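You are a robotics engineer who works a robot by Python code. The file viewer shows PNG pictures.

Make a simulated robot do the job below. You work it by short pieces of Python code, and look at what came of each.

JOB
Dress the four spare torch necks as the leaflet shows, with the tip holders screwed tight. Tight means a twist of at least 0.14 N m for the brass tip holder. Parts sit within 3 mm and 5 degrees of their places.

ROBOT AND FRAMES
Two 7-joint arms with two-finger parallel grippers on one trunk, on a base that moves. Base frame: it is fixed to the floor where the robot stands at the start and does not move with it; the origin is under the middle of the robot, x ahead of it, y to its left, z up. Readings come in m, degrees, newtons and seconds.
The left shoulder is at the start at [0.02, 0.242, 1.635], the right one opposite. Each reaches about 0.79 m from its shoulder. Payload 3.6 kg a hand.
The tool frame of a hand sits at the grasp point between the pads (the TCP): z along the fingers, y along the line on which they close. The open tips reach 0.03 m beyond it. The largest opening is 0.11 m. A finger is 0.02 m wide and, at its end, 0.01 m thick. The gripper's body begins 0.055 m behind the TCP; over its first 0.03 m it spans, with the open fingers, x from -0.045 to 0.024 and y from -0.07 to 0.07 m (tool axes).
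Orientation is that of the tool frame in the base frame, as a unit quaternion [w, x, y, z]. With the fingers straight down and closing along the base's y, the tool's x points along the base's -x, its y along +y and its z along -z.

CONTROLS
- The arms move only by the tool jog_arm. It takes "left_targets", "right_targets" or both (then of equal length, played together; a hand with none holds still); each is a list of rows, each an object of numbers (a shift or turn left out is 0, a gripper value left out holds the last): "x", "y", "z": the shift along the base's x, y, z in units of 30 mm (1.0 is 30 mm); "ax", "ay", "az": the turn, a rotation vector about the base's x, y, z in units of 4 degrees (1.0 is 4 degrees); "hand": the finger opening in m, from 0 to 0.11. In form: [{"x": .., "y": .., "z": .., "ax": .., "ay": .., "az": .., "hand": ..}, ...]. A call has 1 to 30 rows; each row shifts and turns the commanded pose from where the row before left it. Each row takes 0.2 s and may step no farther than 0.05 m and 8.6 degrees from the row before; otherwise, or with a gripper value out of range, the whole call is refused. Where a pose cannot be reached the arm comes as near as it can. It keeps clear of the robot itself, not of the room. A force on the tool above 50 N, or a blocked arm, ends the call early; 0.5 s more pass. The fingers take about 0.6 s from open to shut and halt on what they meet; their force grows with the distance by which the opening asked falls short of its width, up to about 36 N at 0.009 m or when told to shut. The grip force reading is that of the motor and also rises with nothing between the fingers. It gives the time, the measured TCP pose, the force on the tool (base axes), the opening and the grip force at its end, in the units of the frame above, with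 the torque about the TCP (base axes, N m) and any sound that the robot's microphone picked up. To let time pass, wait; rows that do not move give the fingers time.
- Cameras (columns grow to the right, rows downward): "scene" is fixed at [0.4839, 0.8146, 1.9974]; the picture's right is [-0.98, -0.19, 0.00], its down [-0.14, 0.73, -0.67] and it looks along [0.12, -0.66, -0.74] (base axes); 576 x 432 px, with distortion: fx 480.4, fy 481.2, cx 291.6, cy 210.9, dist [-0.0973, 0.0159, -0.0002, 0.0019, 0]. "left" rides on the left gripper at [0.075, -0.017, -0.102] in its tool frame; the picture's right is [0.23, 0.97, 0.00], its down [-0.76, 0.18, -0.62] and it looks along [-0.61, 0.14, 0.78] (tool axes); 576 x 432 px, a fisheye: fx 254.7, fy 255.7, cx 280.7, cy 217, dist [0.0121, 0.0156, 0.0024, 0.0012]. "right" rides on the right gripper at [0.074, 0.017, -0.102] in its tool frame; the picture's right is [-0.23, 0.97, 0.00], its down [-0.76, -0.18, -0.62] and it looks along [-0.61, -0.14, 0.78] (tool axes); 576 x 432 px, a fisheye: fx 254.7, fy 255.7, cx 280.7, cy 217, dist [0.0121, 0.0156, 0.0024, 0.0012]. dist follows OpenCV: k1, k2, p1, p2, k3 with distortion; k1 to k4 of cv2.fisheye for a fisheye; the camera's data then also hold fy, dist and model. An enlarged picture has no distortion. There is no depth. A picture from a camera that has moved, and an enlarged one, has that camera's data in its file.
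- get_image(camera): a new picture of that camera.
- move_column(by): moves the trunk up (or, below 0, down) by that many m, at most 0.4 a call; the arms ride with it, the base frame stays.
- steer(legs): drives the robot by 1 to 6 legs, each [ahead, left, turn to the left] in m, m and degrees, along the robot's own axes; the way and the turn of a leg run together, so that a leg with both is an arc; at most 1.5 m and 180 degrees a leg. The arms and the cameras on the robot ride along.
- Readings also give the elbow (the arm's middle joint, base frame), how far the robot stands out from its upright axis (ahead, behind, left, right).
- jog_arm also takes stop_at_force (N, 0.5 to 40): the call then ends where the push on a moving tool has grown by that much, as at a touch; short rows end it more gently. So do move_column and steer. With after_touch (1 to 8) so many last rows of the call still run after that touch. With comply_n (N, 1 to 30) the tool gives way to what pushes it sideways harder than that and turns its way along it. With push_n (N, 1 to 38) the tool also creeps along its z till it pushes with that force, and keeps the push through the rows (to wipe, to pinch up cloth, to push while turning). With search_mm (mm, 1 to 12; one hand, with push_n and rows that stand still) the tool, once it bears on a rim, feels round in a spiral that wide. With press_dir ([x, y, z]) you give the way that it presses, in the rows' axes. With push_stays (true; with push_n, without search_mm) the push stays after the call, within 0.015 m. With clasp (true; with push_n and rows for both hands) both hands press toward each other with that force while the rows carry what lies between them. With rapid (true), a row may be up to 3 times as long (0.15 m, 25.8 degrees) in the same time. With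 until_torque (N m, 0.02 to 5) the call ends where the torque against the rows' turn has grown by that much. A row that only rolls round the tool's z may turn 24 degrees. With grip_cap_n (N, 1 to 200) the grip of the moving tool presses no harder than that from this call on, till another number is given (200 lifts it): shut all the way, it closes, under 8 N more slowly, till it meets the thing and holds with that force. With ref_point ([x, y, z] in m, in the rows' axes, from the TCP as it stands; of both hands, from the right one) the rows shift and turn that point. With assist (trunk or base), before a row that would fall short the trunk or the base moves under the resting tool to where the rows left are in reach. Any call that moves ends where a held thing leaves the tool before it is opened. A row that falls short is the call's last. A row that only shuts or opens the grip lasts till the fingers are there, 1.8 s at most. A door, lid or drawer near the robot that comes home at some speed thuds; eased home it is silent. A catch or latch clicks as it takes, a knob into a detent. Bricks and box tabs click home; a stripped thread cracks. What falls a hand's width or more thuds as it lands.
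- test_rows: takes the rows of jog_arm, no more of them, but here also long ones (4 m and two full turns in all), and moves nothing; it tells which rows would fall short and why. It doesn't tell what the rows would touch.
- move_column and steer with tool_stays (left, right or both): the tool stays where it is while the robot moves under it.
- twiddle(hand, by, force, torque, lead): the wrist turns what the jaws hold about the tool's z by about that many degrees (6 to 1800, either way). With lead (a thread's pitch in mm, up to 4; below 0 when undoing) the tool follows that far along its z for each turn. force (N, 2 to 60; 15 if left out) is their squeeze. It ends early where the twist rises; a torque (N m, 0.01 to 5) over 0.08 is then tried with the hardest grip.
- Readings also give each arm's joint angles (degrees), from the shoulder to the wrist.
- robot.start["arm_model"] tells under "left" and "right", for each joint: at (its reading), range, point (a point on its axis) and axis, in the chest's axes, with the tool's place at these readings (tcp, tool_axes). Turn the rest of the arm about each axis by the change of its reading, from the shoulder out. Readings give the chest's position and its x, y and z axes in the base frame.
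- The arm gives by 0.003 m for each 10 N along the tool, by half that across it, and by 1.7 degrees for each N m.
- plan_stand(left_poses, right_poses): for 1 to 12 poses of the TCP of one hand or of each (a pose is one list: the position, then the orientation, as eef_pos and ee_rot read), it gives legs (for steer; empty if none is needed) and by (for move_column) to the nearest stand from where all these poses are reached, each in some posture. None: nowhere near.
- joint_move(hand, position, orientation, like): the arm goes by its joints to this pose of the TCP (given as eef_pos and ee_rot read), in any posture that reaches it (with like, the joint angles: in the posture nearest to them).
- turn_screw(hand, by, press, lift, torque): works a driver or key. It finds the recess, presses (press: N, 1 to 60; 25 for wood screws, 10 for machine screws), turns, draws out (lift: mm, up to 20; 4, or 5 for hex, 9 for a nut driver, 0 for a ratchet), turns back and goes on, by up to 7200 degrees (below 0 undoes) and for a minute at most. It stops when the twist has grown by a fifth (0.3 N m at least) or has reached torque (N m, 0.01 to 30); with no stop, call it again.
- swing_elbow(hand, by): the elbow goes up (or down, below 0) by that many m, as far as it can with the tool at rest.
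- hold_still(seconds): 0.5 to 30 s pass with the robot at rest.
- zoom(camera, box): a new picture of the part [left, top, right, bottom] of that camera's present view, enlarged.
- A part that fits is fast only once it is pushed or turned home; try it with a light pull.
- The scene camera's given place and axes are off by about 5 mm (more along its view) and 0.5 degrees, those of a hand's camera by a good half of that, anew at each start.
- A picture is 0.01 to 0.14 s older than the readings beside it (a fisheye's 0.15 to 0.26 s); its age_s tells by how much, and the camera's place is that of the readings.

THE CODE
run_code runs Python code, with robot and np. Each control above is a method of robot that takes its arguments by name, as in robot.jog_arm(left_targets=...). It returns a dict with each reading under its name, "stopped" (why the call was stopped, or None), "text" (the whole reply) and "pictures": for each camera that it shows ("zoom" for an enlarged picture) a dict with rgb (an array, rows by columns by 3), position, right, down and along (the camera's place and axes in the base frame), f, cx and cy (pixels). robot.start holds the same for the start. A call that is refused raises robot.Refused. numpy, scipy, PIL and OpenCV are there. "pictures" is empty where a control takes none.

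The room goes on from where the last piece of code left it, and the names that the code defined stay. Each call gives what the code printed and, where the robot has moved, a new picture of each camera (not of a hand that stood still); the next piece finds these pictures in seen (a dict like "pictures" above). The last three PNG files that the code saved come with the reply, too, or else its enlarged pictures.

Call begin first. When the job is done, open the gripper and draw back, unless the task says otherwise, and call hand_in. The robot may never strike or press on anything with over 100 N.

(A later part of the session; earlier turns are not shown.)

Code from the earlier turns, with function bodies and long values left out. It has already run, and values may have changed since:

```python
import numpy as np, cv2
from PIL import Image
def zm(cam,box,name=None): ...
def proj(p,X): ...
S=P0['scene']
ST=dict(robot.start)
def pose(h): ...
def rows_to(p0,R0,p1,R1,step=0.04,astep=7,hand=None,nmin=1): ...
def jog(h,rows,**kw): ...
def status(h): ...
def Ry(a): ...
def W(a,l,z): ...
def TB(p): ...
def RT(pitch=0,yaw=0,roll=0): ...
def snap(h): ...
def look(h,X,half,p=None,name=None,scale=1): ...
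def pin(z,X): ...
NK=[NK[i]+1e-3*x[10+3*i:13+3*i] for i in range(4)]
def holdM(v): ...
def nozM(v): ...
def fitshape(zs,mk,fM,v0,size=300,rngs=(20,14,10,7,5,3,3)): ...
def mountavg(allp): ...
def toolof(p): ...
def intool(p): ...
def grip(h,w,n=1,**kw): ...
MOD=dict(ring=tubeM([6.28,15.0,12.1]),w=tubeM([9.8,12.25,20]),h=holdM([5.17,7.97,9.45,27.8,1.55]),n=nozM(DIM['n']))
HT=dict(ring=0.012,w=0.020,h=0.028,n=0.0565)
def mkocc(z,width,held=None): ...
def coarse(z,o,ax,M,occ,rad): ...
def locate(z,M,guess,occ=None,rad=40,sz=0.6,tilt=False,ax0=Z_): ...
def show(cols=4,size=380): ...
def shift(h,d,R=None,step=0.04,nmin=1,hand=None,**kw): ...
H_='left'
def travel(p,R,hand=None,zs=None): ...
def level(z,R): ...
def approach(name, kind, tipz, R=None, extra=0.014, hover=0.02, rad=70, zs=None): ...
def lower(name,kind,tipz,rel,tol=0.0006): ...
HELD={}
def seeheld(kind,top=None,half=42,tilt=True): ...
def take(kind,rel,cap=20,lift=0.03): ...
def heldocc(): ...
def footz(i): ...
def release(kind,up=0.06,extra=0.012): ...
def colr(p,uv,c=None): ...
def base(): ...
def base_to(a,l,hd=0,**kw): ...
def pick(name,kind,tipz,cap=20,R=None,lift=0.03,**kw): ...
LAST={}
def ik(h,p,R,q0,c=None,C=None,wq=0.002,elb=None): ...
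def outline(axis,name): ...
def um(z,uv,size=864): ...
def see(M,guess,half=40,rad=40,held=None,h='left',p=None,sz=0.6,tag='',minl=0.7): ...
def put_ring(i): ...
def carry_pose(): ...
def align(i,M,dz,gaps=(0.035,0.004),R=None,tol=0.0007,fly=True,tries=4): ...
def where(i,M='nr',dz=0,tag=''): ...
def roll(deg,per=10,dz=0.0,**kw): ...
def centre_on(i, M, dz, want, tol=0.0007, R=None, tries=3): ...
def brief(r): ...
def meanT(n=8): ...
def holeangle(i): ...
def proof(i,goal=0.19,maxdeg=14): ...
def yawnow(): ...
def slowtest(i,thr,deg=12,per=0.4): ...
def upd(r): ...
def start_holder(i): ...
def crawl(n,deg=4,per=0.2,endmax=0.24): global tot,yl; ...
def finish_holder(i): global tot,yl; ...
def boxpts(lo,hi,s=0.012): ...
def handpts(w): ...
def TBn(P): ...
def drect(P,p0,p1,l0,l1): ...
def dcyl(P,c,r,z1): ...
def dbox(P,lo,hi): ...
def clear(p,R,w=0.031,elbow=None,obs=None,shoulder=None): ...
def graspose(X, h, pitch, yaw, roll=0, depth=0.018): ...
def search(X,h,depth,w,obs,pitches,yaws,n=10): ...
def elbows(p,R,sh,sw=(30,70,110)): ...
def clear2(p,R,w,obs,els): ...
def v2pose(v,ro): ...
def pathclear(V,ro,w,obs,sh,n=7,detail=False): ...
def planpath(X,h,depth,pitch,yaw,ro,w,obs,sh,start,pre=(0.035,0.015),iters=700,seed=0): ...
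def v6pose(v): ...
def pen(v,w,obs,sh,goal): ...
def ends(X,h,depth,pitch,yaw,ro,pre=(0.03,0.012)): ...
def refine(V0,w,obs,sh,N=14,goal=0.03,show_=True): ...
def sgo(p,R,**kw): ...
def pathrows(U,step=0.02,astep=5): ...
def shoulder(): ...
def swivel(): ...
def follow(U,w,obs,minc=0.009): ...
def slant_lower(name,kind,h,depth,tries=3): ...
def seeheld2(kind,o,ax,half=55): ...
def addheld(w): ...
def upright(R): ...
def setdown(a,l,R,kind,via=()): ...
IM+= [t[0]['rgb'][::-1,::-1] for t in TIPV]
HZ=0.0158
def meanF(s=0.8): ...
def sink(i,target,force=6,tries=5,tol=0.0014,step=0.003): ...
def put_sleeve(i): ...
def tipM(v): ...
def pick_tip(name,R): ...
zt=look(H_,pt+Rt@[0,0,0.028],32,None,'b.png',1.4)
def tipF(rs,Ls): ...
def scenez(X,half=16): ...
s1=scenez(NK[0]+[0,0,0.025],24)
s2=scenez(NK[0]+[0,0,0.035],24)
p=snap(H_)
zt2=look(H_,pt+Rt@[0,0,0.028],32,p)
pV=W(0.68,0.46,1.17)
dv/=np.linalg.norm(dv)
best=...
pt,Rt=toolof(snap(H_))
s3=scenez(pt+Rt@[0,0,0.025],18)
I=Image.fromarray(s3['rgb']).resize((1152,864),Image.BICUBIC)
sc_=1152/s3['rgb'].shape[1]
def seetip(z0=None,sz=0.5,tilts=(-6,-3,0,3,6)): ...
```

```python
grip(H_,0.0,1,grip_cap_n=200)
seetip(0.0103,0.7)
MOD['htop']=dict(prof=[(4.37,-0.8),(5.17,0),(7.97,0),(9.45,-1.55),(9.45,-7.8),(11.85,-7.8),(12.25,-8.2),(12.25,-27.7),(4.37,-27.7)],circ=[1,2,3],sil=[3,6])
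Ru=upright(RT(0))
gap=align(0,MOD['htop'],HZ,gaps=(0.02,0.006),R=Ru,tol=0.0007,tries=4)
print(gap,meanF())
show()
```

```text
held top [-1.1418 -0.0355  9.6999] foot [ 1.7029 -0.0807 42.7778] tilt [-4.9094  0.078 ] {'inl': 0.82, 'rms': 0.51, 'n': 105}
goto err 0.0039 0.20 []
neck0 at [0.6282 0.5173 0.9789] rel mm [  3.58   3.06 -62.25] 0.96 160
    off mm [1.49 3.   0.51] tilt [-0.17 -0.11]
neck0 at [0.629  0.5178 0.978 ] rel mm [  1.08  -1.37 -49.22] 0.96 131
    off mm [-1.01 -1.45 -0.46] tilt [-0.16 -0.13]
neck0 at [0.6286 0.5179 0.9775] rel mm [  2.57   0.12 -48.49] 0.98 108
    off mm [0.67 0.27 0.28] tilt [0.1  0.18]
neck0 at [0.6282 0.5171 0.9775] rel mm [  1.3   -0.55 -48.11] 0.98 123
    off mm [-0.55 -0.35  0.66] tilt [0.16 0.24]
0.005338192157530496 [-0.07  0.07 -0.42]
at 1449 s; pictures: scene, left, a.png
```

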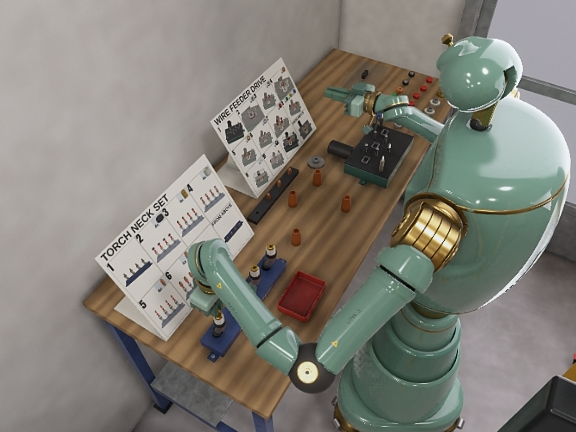

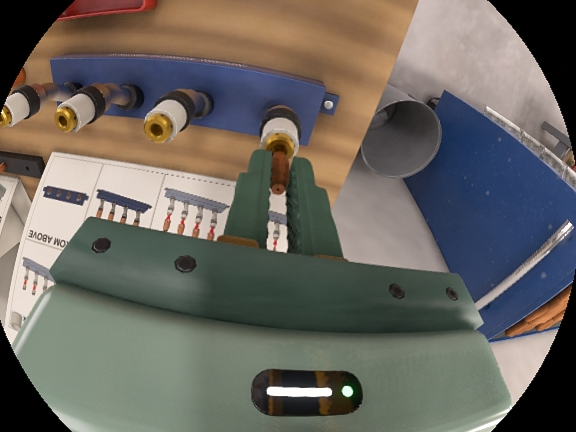

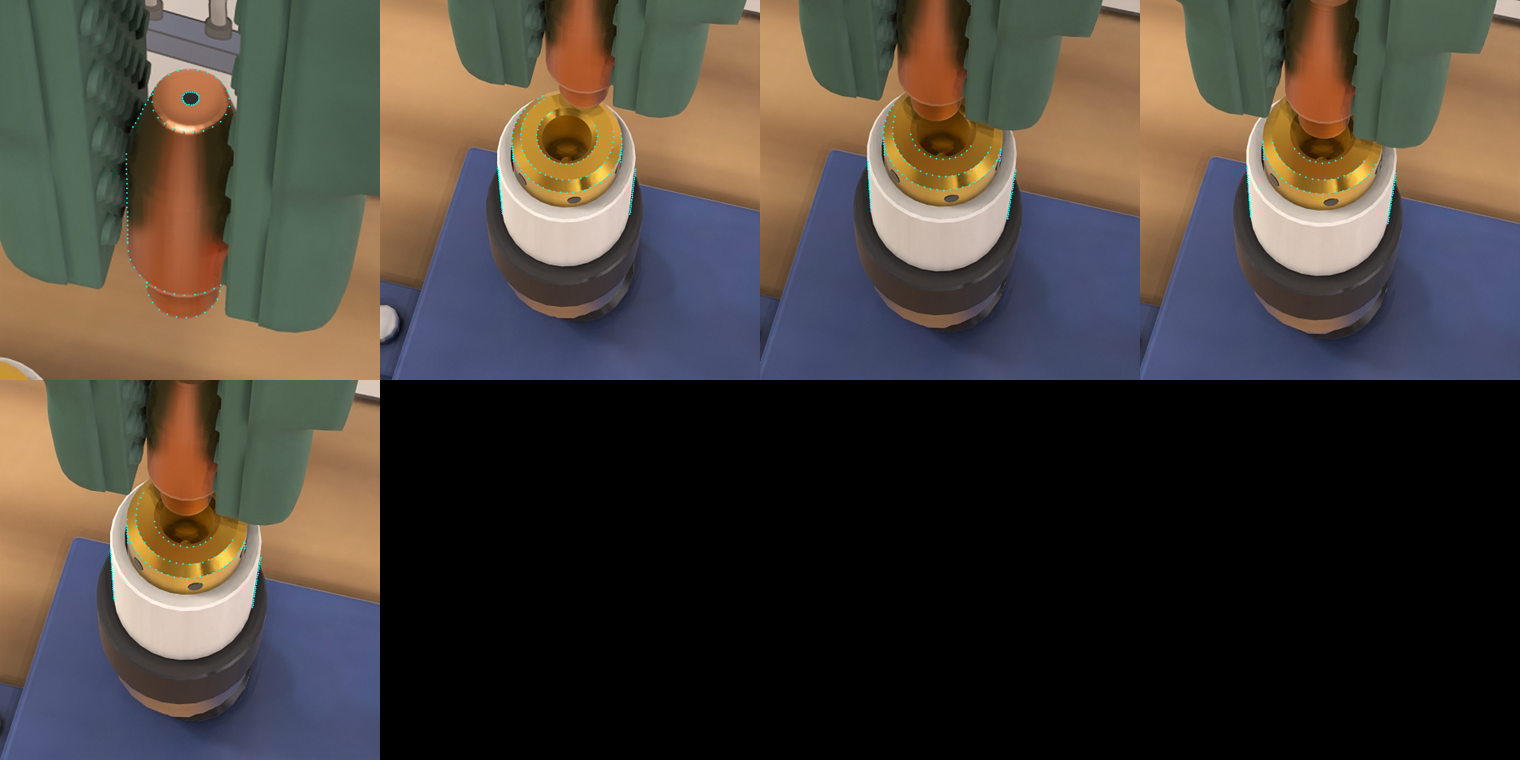

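```python
HZ=0.0153
def feed(d,dist,force=5,step=0.0015):
    I3=np.eye(3);rows=rows_to(np.zeros(3),I3,np.array(d)+[0,0,-0.001],I3,1)+rows_to(np.zeros(3),I3,[0,0,-dist+0.001],I3,step)
    return jog(H_,rows,stop_at_force=force)
r=feed(LAST['d']*0.6,gap+0.011);brief(r)
footz(0);print(meanF())
z=look(H_,NK[0]+[0,0,0.025],40,None,'b.png',1.2)
```

```text
STOPPED: stopped in row 5 (left hand): the force on the tool changed by as much as was asked; the commanded pose now lies on the row's line, as far along as the tool got
['left_contact_force: [-2.1, -0.1, 1.0]', 'left_ft_torque: [0.0, 0.07, -0.03]', 'left_grip_width: 0.0106', 'left_grasp_force: 35.9', "left joints allow a turn about the tool's z of: [250.0, -110.0]"] ["stopped in row 5 (left hand): the force on the tool changed by as much as was asked; the commanded pose now lies on the row's line, as far along as the tool got"]
foot vs stud top mm [ 0.4938  0.7118 17.1446] F [-1.9476 -0.7919  1.    ]
[-1.49 -0.28  0.54]
at 1451 s; pictures: scene, b.png
```

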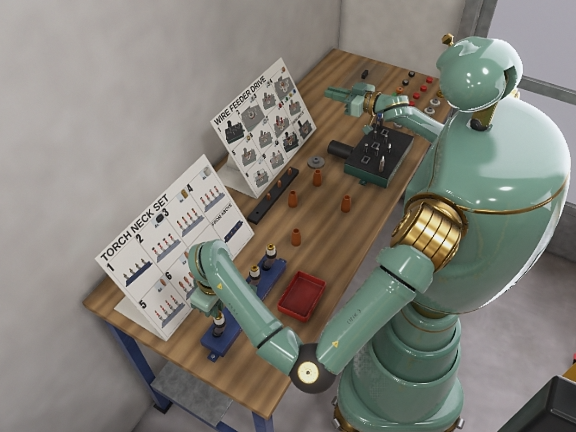

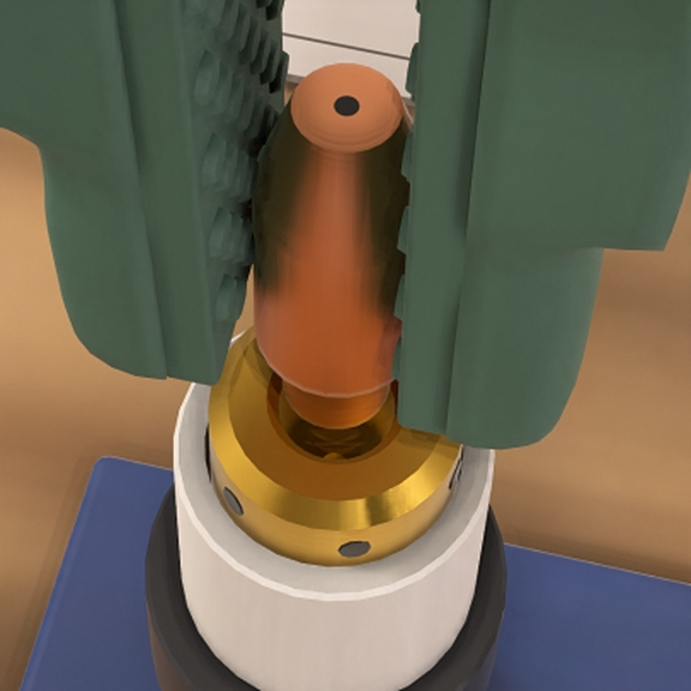

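```python
HELD['o']=HELD['o']+np.array([-0.0009,0,0.0018]);HELD['foot']=HELD['foot']+np.array([-0.0009,0,0.0018])
I3=np.eye(3)
rows=rows_to(np.zeros(3),I3,W(-0.0014,-0.0002,0.0003),I3,1)+[dict(x=0.0)]+rows_to(np.zeros(3),I3,[0,0,-0.011],I3,0.001)
r=jog(H_,rows,stop_at_force=6);brief(r)
footz(0);print(meanF())
z=look(H_,NK[0]+[0,0,0.025],40,None,'b.png',1.2)
```

```text
['left_contact_force: [-1.0, -0.2, 4.9]', 'left_ft_torque: [0.0, 0.0, -0.01]', 'left_grip_width: 0.0106', 'left_grasp_force: 36.1', "left joints allow a turn about the tool's z of: [240.0, -110.0]"] []
foot vs stud top mm [-0.3829  0.9496  6.7214] F [-0.8768 -0.5208  4.9   ]
[-1.27  0.06  5.91]
at 1455 s; pictures: scene, left, b.png
```

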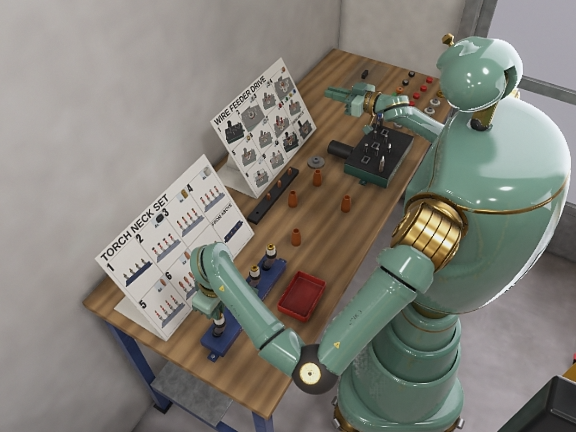

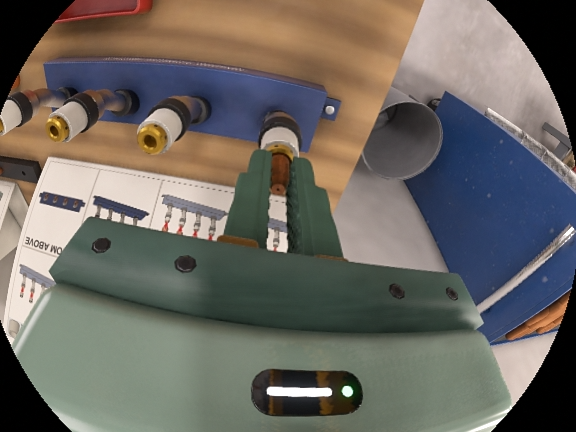

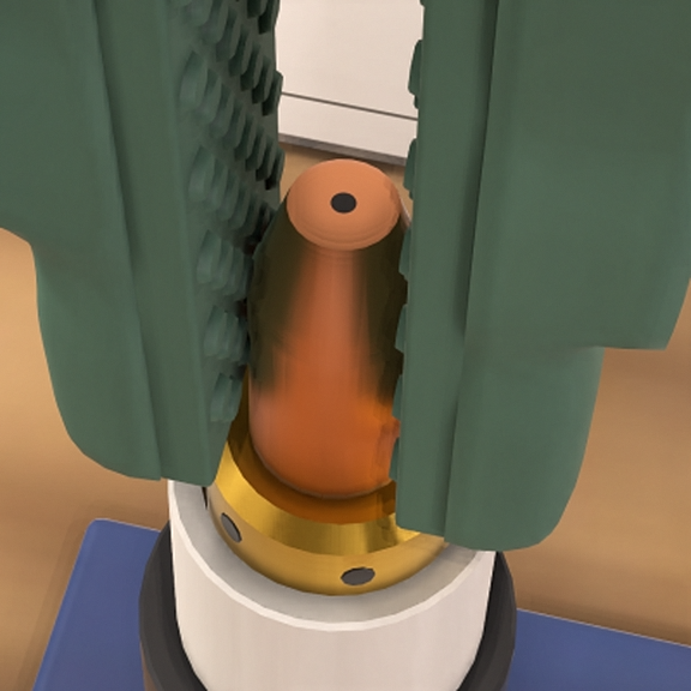

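```python
r=shift(H_,[0,0,-0.002],step=0.0005);print('push',meanF());footz(0)
for k in range(5):
    shift(H_,[0,0,0.0012],step=0.0006,stop_at_force=8);F=meanF();print('up',k,F,end=' ');footz(0)
    if F[2]<-2.5: break
z=look(H_,NK[0]+[0,0,0.025],40,None,'b.png',1.2)
```

```text
push [-1.77  0.17  9.81]
foot vs stud top mm [-0.2968  0.9511  6.7082] F [-1.2541 -0.6537  9.5   ]
up 0 [-1.31 -0.21  7.55] foot vs stud top mm [-0.3096  0.9393  6.6765] F [-1.3152 -0.7812  7.7   ]
up 1 [-0.62 -2.11  4.96] foot vs stud top mm [0.2786 1.1444 6.8465] F [-0.9113 -2.2293  4.9   ]
up 2 [ 0.91 -0.12  2.93] foot vs stud top mm [-0.0097  0.3163  7.3238] F [0.5167 1.2422 2.8   ]
up 3 [1.92 0.19 1.13] foot vs stud top mm [-0.0601  0.1046  7.3431] F [1.8598 2.2452 1.    ]
up 4 [-0.37  0.16 -0.16] foot vs stud top mm [ 0.6033 -0.5852  8.1679] F [-0.283  -0.0996  0.    ]
at 1464 s; pictures: scene, b.png
```

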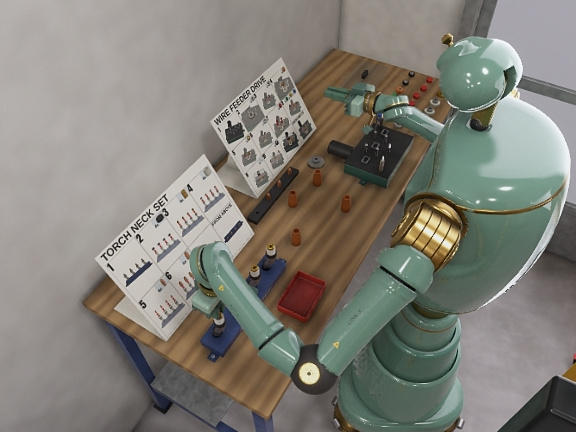

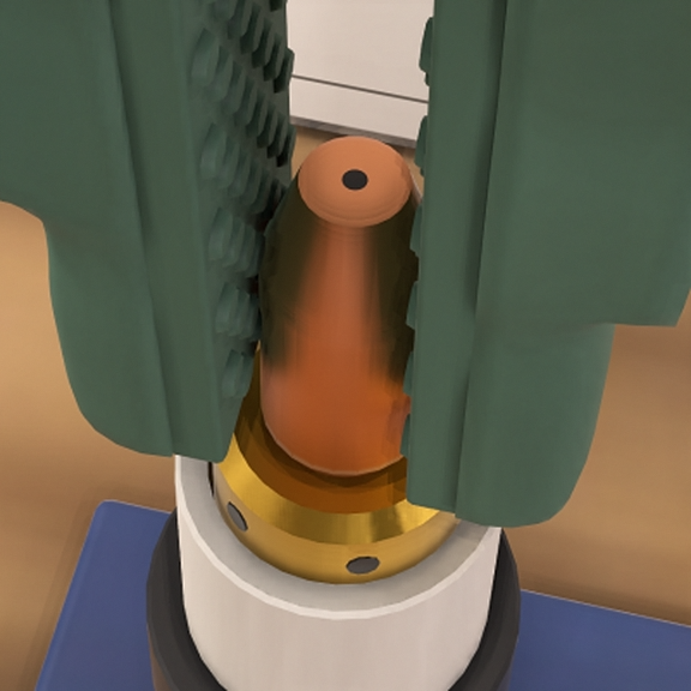

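```python
shift(H_,[0,0,-0.004],step=0.001,stop_at_force=4)
grip(H_,0.024,3);shift(H_,[0,0,0.05],step=0.01)
def sideview(l,idx,dz=0.012,half=50,z=1.03,a=0.56):
    sgo(W(a+0.01,l,1.09),RT(20));sgo(W(a,l,z),RT(52),hand=0.08)
    upd(robot.hold_still(seconds=0.5));p=snap(H_);out=[]
    for i in idx: out.append(look(H_,NK[i]+[0,0,dz],half,p));IM.append(out[-1]['rgb'][::-1,::-1])
    sgo(W(a+0.01,l,1.09),RT(20));return out
IM.clear();base_to(0.14,0.10)
zs=sideview(0.48,[0,1]);show(2,700)
```

```text
STOPPED: stopped in row 4 (left hand): the force on the tool changed by as much as was asked; the commanded pose now lies on the row's line, as far along as the tool got
base [ 0.1378  0.101  -1.2   ] chest [0.1563 0.1022 1.3117] out [0.508, 0.276, 0.583, 0.468]
at 1473 s; pictures: scene, right, left, a.png
```

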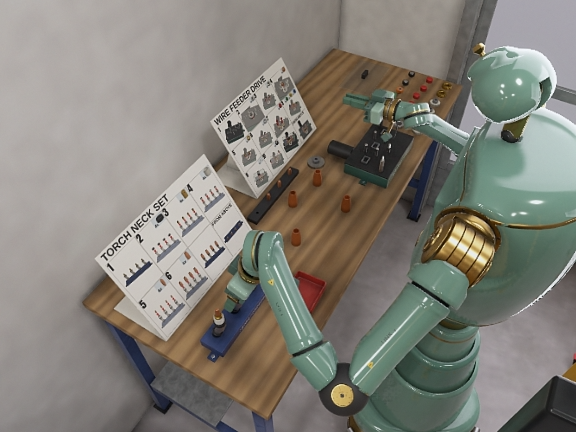

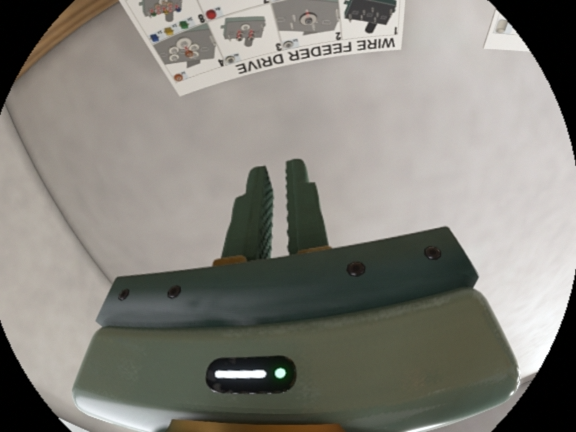

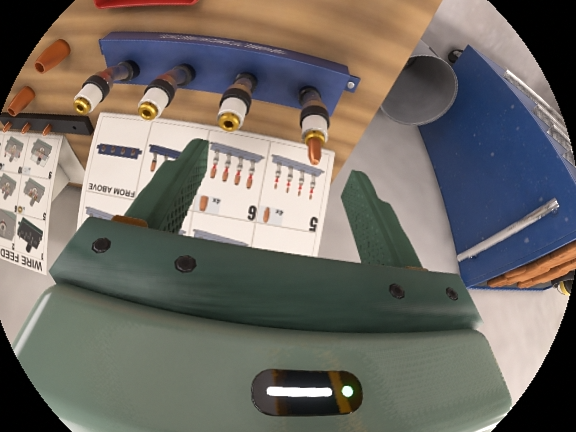

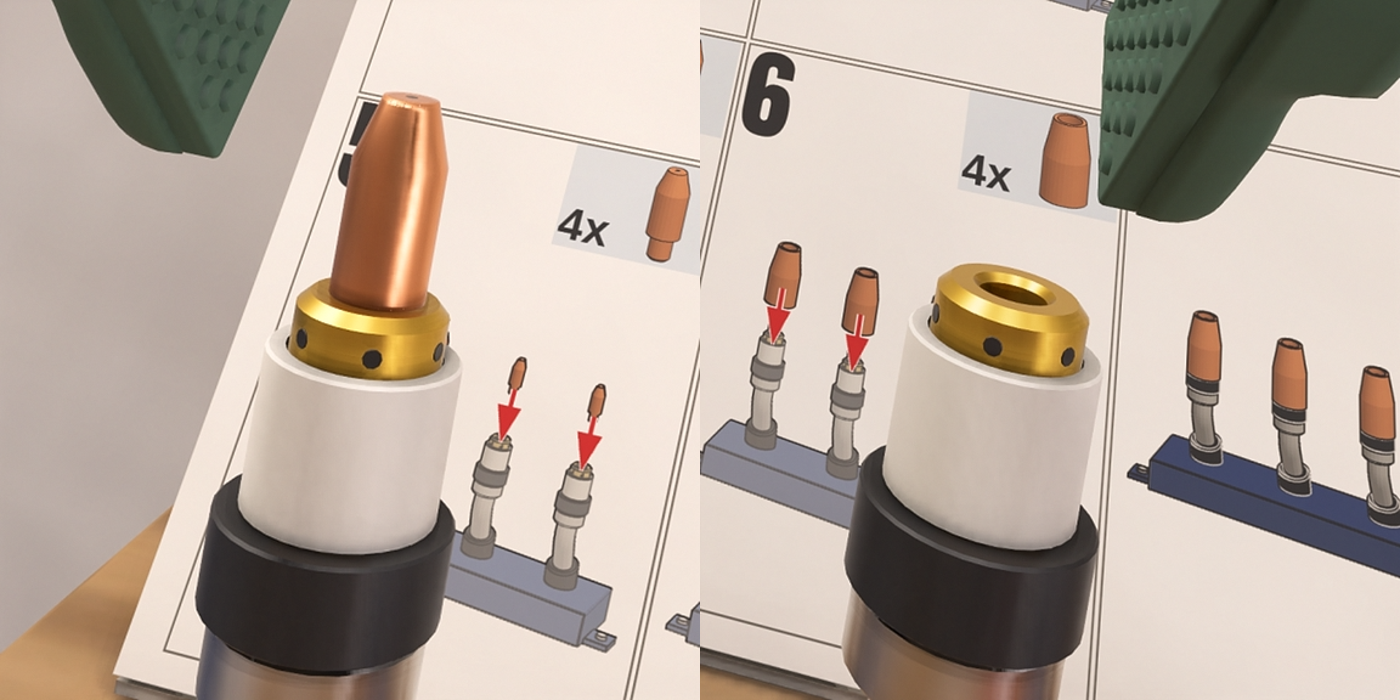

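```python
SAFE=1.085
def pick_tip(name,R):
    rel=approach(name,'t',0.003,R=R,extra=0.012,hover=0.025,rad=40)
    rel=lower(name,'t',0.003,rel,tol=0.0006)
    assert np.linalg.norm(rel[:2])<0.0015
    Rt=pose(H_)[1]
    grip(H_,0.0,1,grip_cap_n=30);print('F',meanF(),ST['left_grip_width'])
    r=shift(H_,[0,0,0.016],step=0.002,stop_at_force=8)
    if r['stopped']: show();raise RuntimeError('tip sticks')
    shift(H_,[0,0,0.03],step=0.01);grip(H_,0.0,1,grip_cap_n=200)
    HELD['o']=Rt.T@rel;seetip(HELD['o'][2],0.4,(0,-2,2))
def put_tip(i):
    Ru=upright(RT(0))
    gap=align(i,MOD['htop'],HZ,gaps=(0.02,0.007),R=Ru,tol=0.0007,tries=4)
    r=feed(LAST['d']*0.6,gap+0.011,force=4,step=0.001);f=footz(i)
    for k in range(3):
        if f<0.0105: break
        F=meanF()*[1,1,0];print('side force',TB(F))
        lat=F/np.linalg.norm(F)*0.001 if np.linalg.norm(F)>0.5 else F*0
        rows=rows_to(np.zeros(3),I3,lat+[0,0,0.0003],I3,1)+[dict(x=0.0)]+rows_to(np.zeros(3),I3,[0,0,0.0065-f-0.0025],I3,0.001)
        r=jog(H_,rows,stop_at_force=5);f=footz(i)
    if f>0.0105: look(H_,NK[i]+[0,0,0.025],40,None,'b.png',1.2);show();raise RuntimeError('tip not in')
    grip(H_,0.024,3);shift(H_,[0,0,0.04],step=0.01)
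    X,rel,z=see(MOD['t'],NK[i]+[0,0,0.04],rad=20,sz=1.5,tag='tip on %d'%i);print(TB(X-NK[i])*1e3)
carry_pose();base_to(0.26,-0.14)
pick_tip('t1',RT(0))
carry_pose();base_to(0.19,0.06)
put_tip(1)
IM[:]=IM[-8:];show()
```

```text
base [ 0.2616 -0.1302 -0.8   ] chest [ 0.284  -0.1332  1.3119] out [0.511, 0.325, 0.486, 0.468]
goto err 0.0056 0.32 []
t1 at [0.7874 0.039  0.8833] rel mm [  0.66  -0.53 -50.81] 0.99 125
t1 at [0.7873 0.0372 0.8832] rel mm [  0.28  -0.41 -52.4 ] 0.98 124
t1 low at [0.7864 0.0388 0.8835] rel mm [ -0.42   0.75 -10.95] 0.93 124
t1 low at [0.7851 0.0396 0.8831] rel mm [ 0.27  0.09 -8.2 ] 0.94 124
left p [ 0.7544 -0.2254  0.891 ] F [-0.5, 0.0, -0.9] T [0.0, -0.01, 0.01] w 0.0237 gf 0.1 j [48.3, 17.8, -50.2, 65.7, 77.3, -108.0, 67.9]
F [-0.39  0.35  1.41] 0.0106
held top [ 0.4609 -0.0929  8.0983] foot [ 0.6689 -0.194  41.2975] tilt [-0.359   0.1746] {'inl': 0.78, 'rms': 0.58, 'n': 102}
base [ 0.1885  0.0597 -0.8   ] chest [0.2128 0.0585 1.3128] out [0.51, 0.303, 0.491, 0.467]
neck1 at [0.6285 0.4371 0.9777] rel mm [  1.8    2.15 -62.27] 0.79 141
    off mm [ 2.03  2.11 -0.97] tilt [-0.25 -0.14]
neck1 at [0.628  0.4375 0.9774] rel mm [ -1.43   0.51 -48.92] 0.98 111
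    off mm [-0.77  0.64 -0.62] tilt [0.35 0.09]
neck1 at [0.6284 0.437  0.9771] rel mm [ -0.25  -0.56 -47.93] 0.98 100
    off mm [ 0.39 -0.38  0.37] tilt [0.33 0.15]
STOPPED: stopped in row 4 (left hand): the force on the tool changed by as much as was asked; the commanded pose now lies on the row's line, as far along as the tool got
foot vs stud top mm [ 1.0068  1.4838 19.1895] F [ 0.643  -0.6217  0.1   ]
side force [ 0.1997 -0.0251  0.    ]
STOPPED: stopped in row 7 (left hand): the force on the tool changed by as much as was asked; the commanded pose now lies on the row's line, as far along as the tool got
foot vs stud top mm [ 1.9497  1.2506 18.6206] F [0.0279 0.2219 1.9   ]
side force [ 0.7432 -0.1836  0.    ]
STOPPED: stopped in row 6 (left hand): the force on the tool changed by as much as was asked; the commanded pose now lies on the row's line, as far along as the tool got
foot vs stud top mm [ 2.2146  2.1661 18.471 ] F [-0.643   0.6217  0.9   ]
side force [-0.0237  0.2779  0.    ]
STOPPED: stopped in row 6 (left hand): the force on the tool changed by as much as was asked; the commanded pose now lies on the row's line, as far along as the tool got
foot vs stud top mm [ 2.4736  2.1327 18.4674] F [-0.5832 -1.0535  0.7   ]
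Traceback (most recent call last):
  File "code106", line 29, in <module>
    put_tip(1)
    ~~~~~~~^^^
  File "code106", line 23, in put_tip
    if f>0.0105: look(H_,NK[i]+[0,0,0.025],40,None,'b.png',1.2);show();raise RuntimeError('tip not in')
                                                                       ^^^^^^^^^^^^^^^^^^^^^^^^^^^^^^^^
RuntimeError: tip not in
at 1512 s; pictures: scene, right, left, b.png, a.png
```

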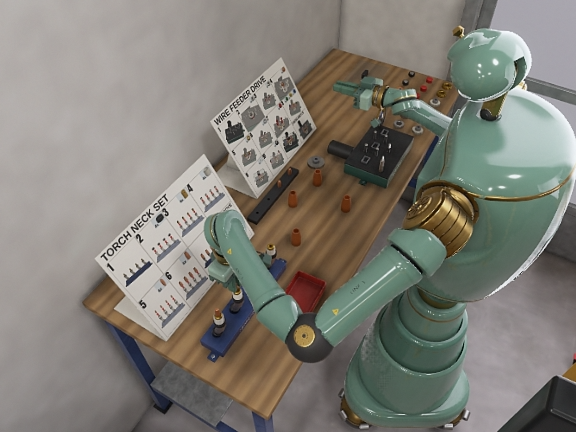

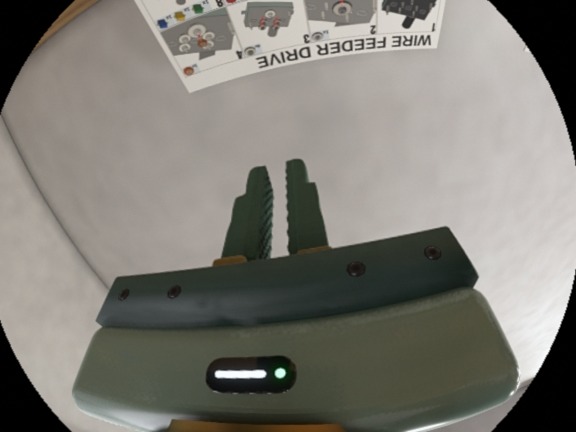

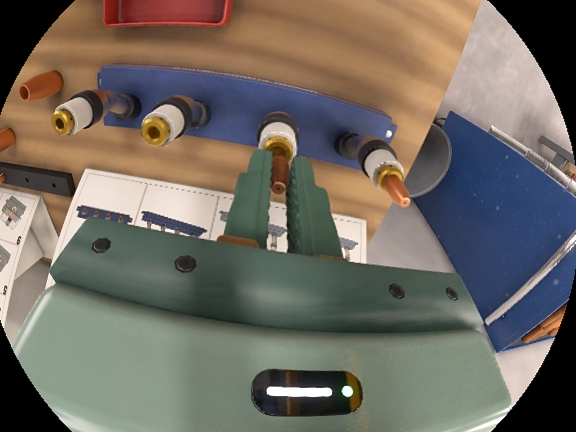

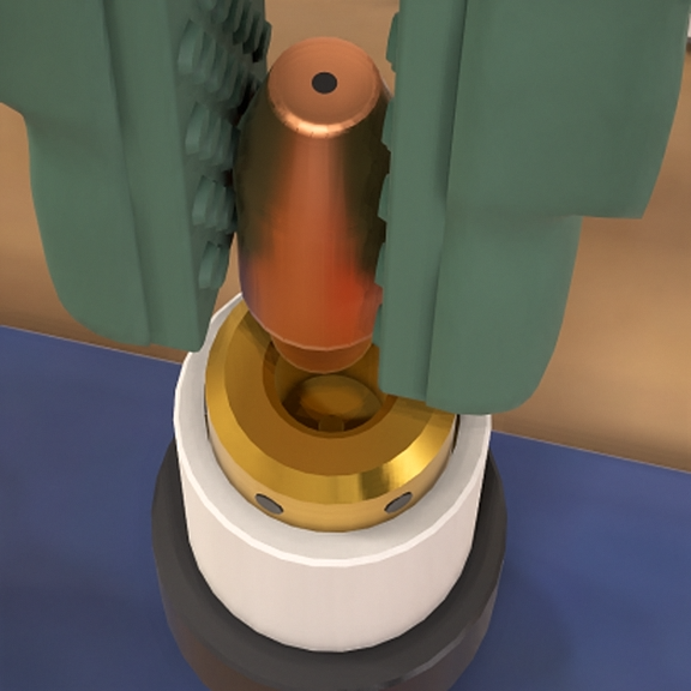

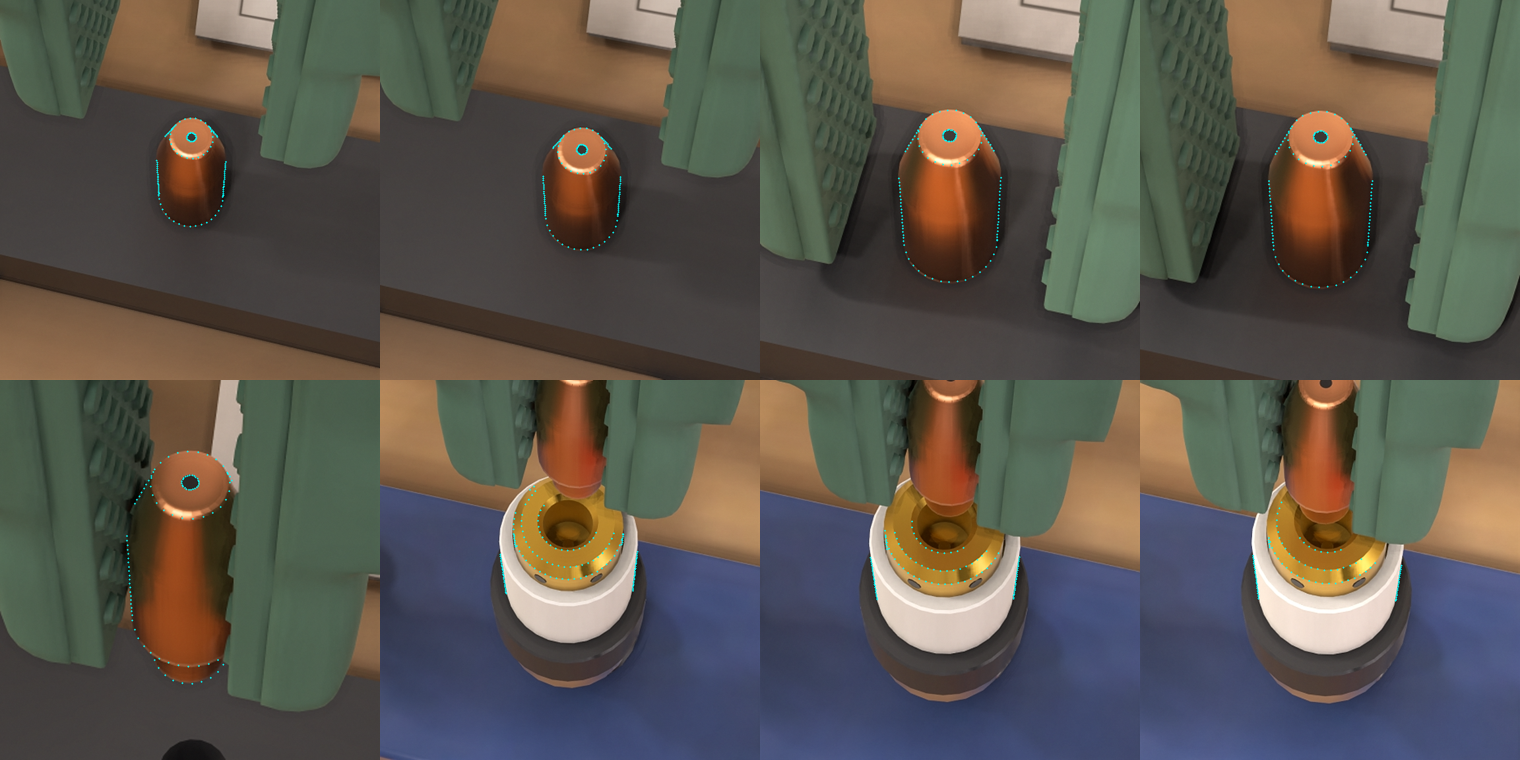

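```python
s1=scenez(NK[1]+[0,0,0.022],20)
Image.fromarray(s1['rgb']).resize((1152,870),Image.BICUBIC).save('a.png')
zc=look(H_,NK[1]+[0,0,0.025],40)
shift(H_,[0,0,0.08],step=0.01)
sgo(pV,RT(75,60,-40),step=0.02,astep=4)
upd(robot.hold_still(seconds=0.5));pt,Rt=toolof(snap(H_))
s3=scenez(pt+Rt@[0,0,0.025],18)
Image.fromarray(s3['rgb']).resize((1152,870),Image.BICUBIC).save('b.png')
print([(z_,(pin(s3,pt+Rt@[0,0,z_*1e-3])*2).round()) for z_ in(0,10,20,30,40,50)])
```

```text
[(0, array([813., 287.])), (10, array([720., 345.])), (20, array([627., 404.])), (30, array([534., 462.])), (40, array([440., 521.])), (50, array([346., 580.]))]
at 1521 s; pictures: scene, left, a.png, b.png
```

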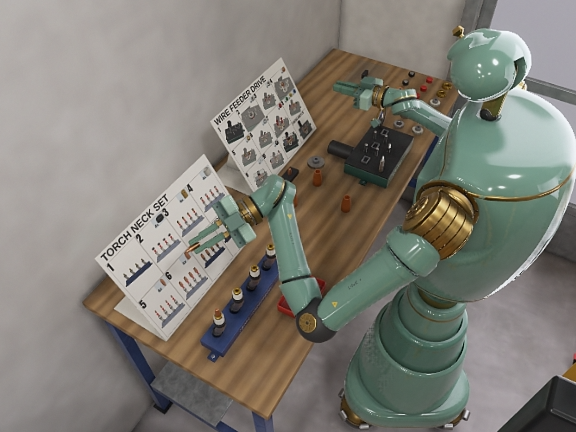

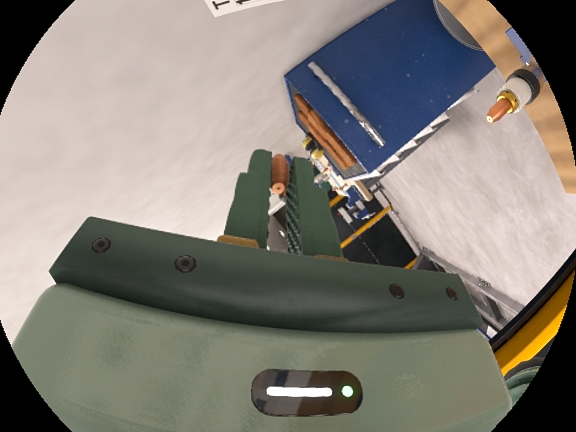

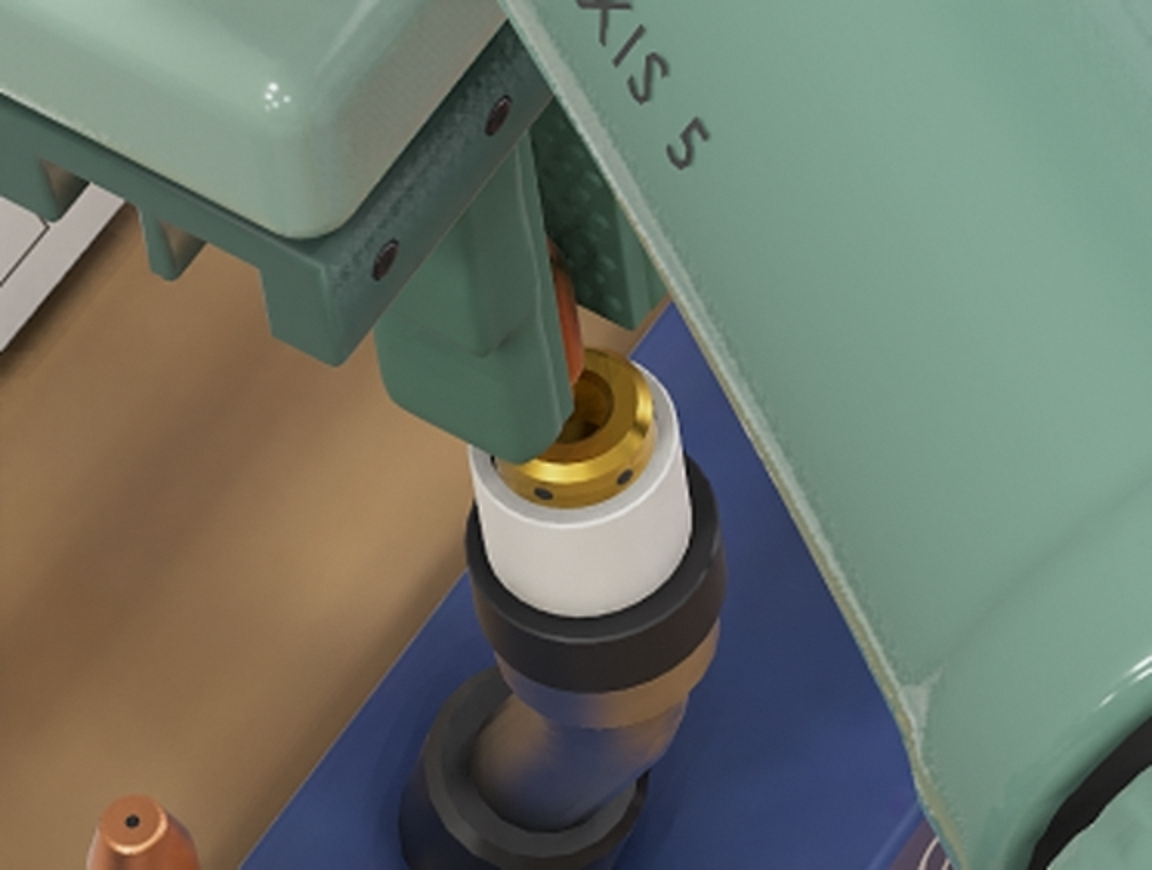

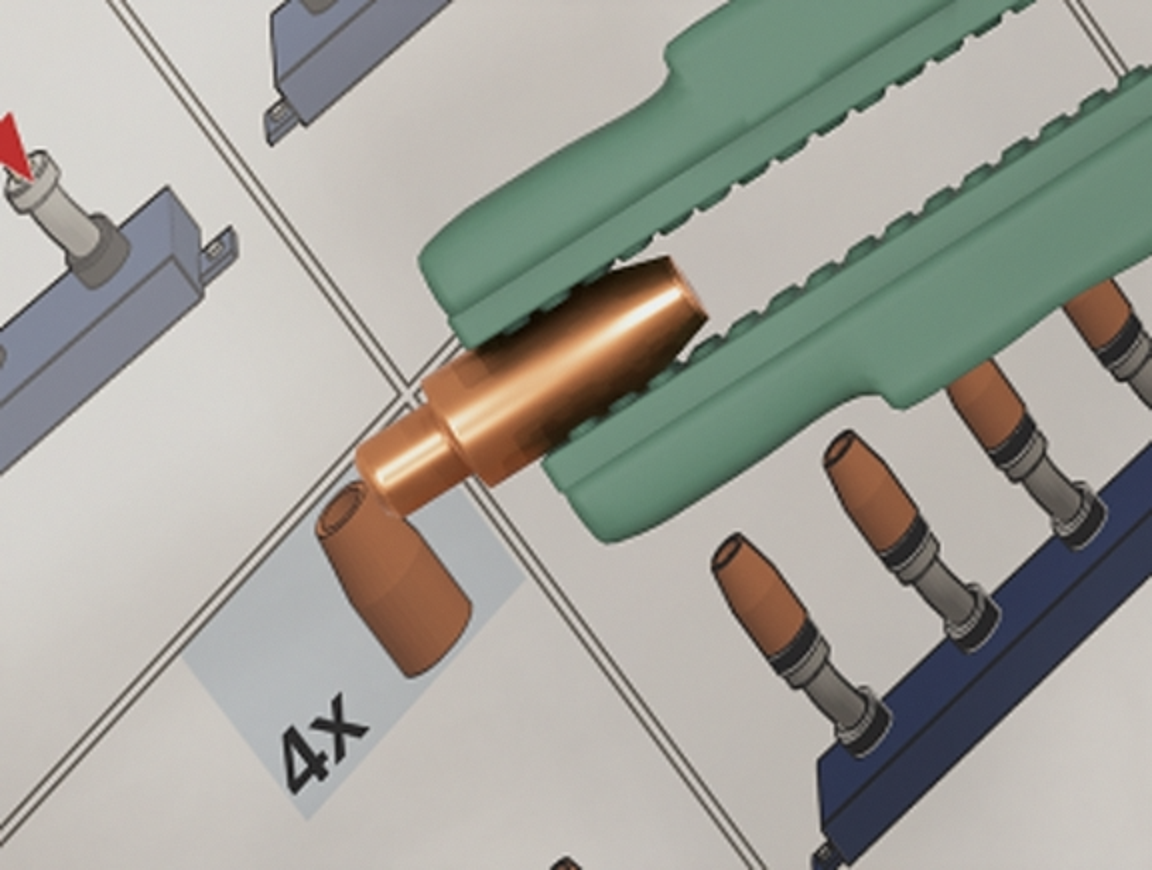

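```python
sgo(W(0.62,0.42,1.10),RT(0),step=0.02,astep=4)
seetip(0.0108,0.1,(0,-2,2))
put_tip(1)
IM[:]=IM[-8:];show()
```

```text
held top [-1.1969  0.2209 10.7598] foot [-0.6196  0.1688 43.9548] tilt [-0.9962  0.09  ] {'inl': 0.84, 'rms': 0.63, 'n': 86}
neck1 at [0.6286 0.4364 0.9776] rel mm [  2.05  -1.24 -64.4 ] 0.95 147
    off mm [ 0.6  -1.51 -0.46] tilt [-0.08 -0.03]
neck1 at [0.6287 0.4378 0.9769] rel mm [  2.02   1.22 -51.27] 1.0 98
    off mm [ 0.58  1.   -0.33] tilt [-0.06  0.01]
neck1 at [0.6286 0.4377 0.977 ] rel mm [  1.91   1.15 -51.3 ] 1.0 99
    off mm [ 0.48  0.92 -0.37] tilt [-0.07  0.  ]
neck1 at [0.6278 0.4375 0.977 ] rel mm [  1.16  -0.28 -51.01] 0.97 108
    off mm [-0.18 -0.5  -0.07] tilt [0.06 0.01]
STOPPED: stopped in row 10 (left hand): the force on the tool changed by as much as was asked; the commanded pose now lies on the row's line, as far along as the tool got
foot vs stud top mm [ 0.3528  0.0438 13.0465] F [-0.8928  0.4277 -1.5   ]
side force [-1.5453  0.1131 -0.    ]
foot vs stud top mm [-0.2481  0.9048  7.6209] F [ 3.0064 -0.1075  2.7   ]
tip on 1 at [0.6273 0.4364 1.0054] rel mm [  1.08  -0.51 -47.4 ] 0.92 125
[-0.2261 -0.1588 42.2227]
at 1542 s; pictures: scene, left, a.png
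```

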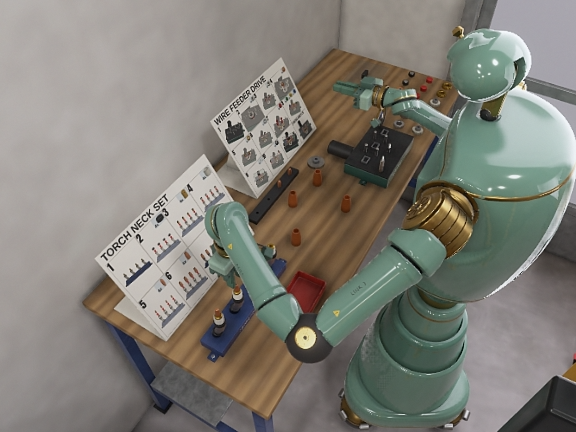

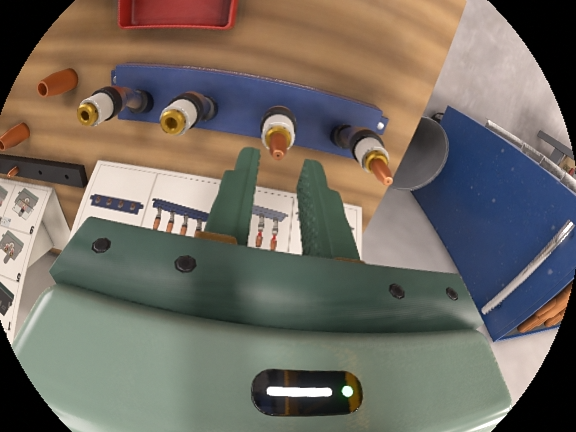

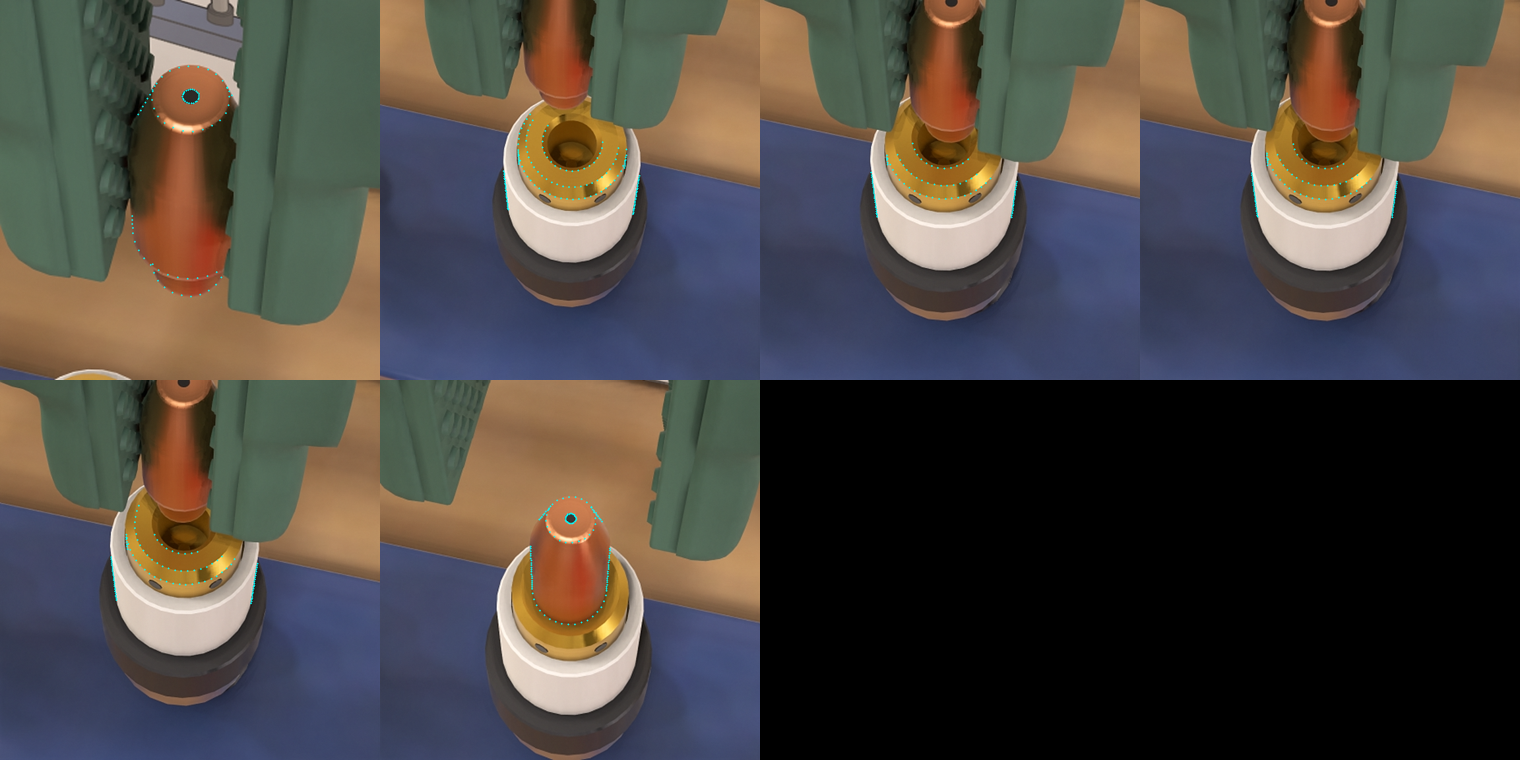

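```python
def pick_tip(name,R):
    rel=approach(name,'t',0.003,R=R,extra=0.012,hover=0.025,rad=40)
    rel=lower(name,'t',0.001,rel,tol=0.0007)
    assert np.linalg.norm(rel[:2])<0.0015
    Rt=pose(H_)[1]
    grip(H_,0.0,1,grip_cap_n=30);print('F',meanF(),ST['left_grip_width'])
    r=shift(H_,[0,0,0.016],step=0.002,stop_at_force=8)
    if r['stopped']: show();raise RuntimeError('tip sticks')
    shift(H_,[0,0,0.03],step=0.01);grip(H_,0.0,1,grip_cap_n=200)
    HELD['o']=Rt.T@rel;seetip(HELD['o'][2]+0.0024,0.15,(0,-2,2))
carry_pose();base_to(0.27,-0.20)
pick_tip('t2',RT(0))
carry_pose();base_to(0.19,0.02)
put_tip(2)
IM[:]=IM[-8:];show()
```

```text
base [ 0.2738 -0.2043 -1.4   ] chest [ 0.294  -0.206   1.3109] out [0.51, 0.317, 0.49, 0.469]
goto err 0.0031 0.31 []
goto err 0.0041 0.48 []
t2 at [ 0.7862 -0.029   0.8842] rel mm [ -0.85  -3.31 -54.96] 0.98 124
t2 at [ 0.7864 -0.029   0.8838] rel mm [  0.09   0.31 -54.91] 0.97 124
t2 low at [ 0.785  -0.0298  0.8833] rel mm [ 0.05 -0.58 -6.12] 0.83 124
left p [ 0.7315 -0.2883  0.8904] F [0.2, 0.2, 0.1] T [0.01, 0.02, 0.01] w 0.0238 gf 0.1 j [45.2, 19.5, -47.7, 70.2, 77.1, -110.4, 69.8]
F [0.2  0.18 1.43] 0.0106
held top [-1.7985  0.0679  8.5256] foot [-1.6166  0.0227 41.725 ] tilt [-0.314  0.078] {'inl': 0.76, 'rms': 0.58, 'n': 102}
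goto err 0.0040 0.42 []
goto err 0.0049 0.42 []
base [ 0.1898  0.0202 -1.2   ] chest [0.2116 0.0196 1.3127] out [0.51, 0.308, 0.487, 0.468]
goto err 0.0034 0.30 []
goto err 0.0031 0.32 []
neck2 at [0.6292 0.3558 0.978 ] rel mm [  4.16   1.74 -62.12] 0.93 120
    off mm [ 2.43  1.49 -0.4 ] tilt [ 0.15 -0.23]
neck2 at [0.6279 0.356  0.9778] rel mm [  1.48  -0.28 -48.86] 0.99 90
    off mm [-0.47 -0.16 -0.15] tilt [-0.14  0.27]
STOPPED: stopped in row 16 (left hand): the force on the tool changed by as much as was asked; the commanded pose now lies on the row's line, as far along as the tool got
foot vs stud top mm [-0.4933 -0.1759  8.3929] F [-1.1983 -0.2099  0.5   ]
tip on 2 at [0.6272 0.356  1.0064] rel mm [  2.21  -0.51 -47.66] 0.91 125
[-0.3857 -0.8241 43.1766]
at 1576 s; pictures: scene, right, left, a.png
```

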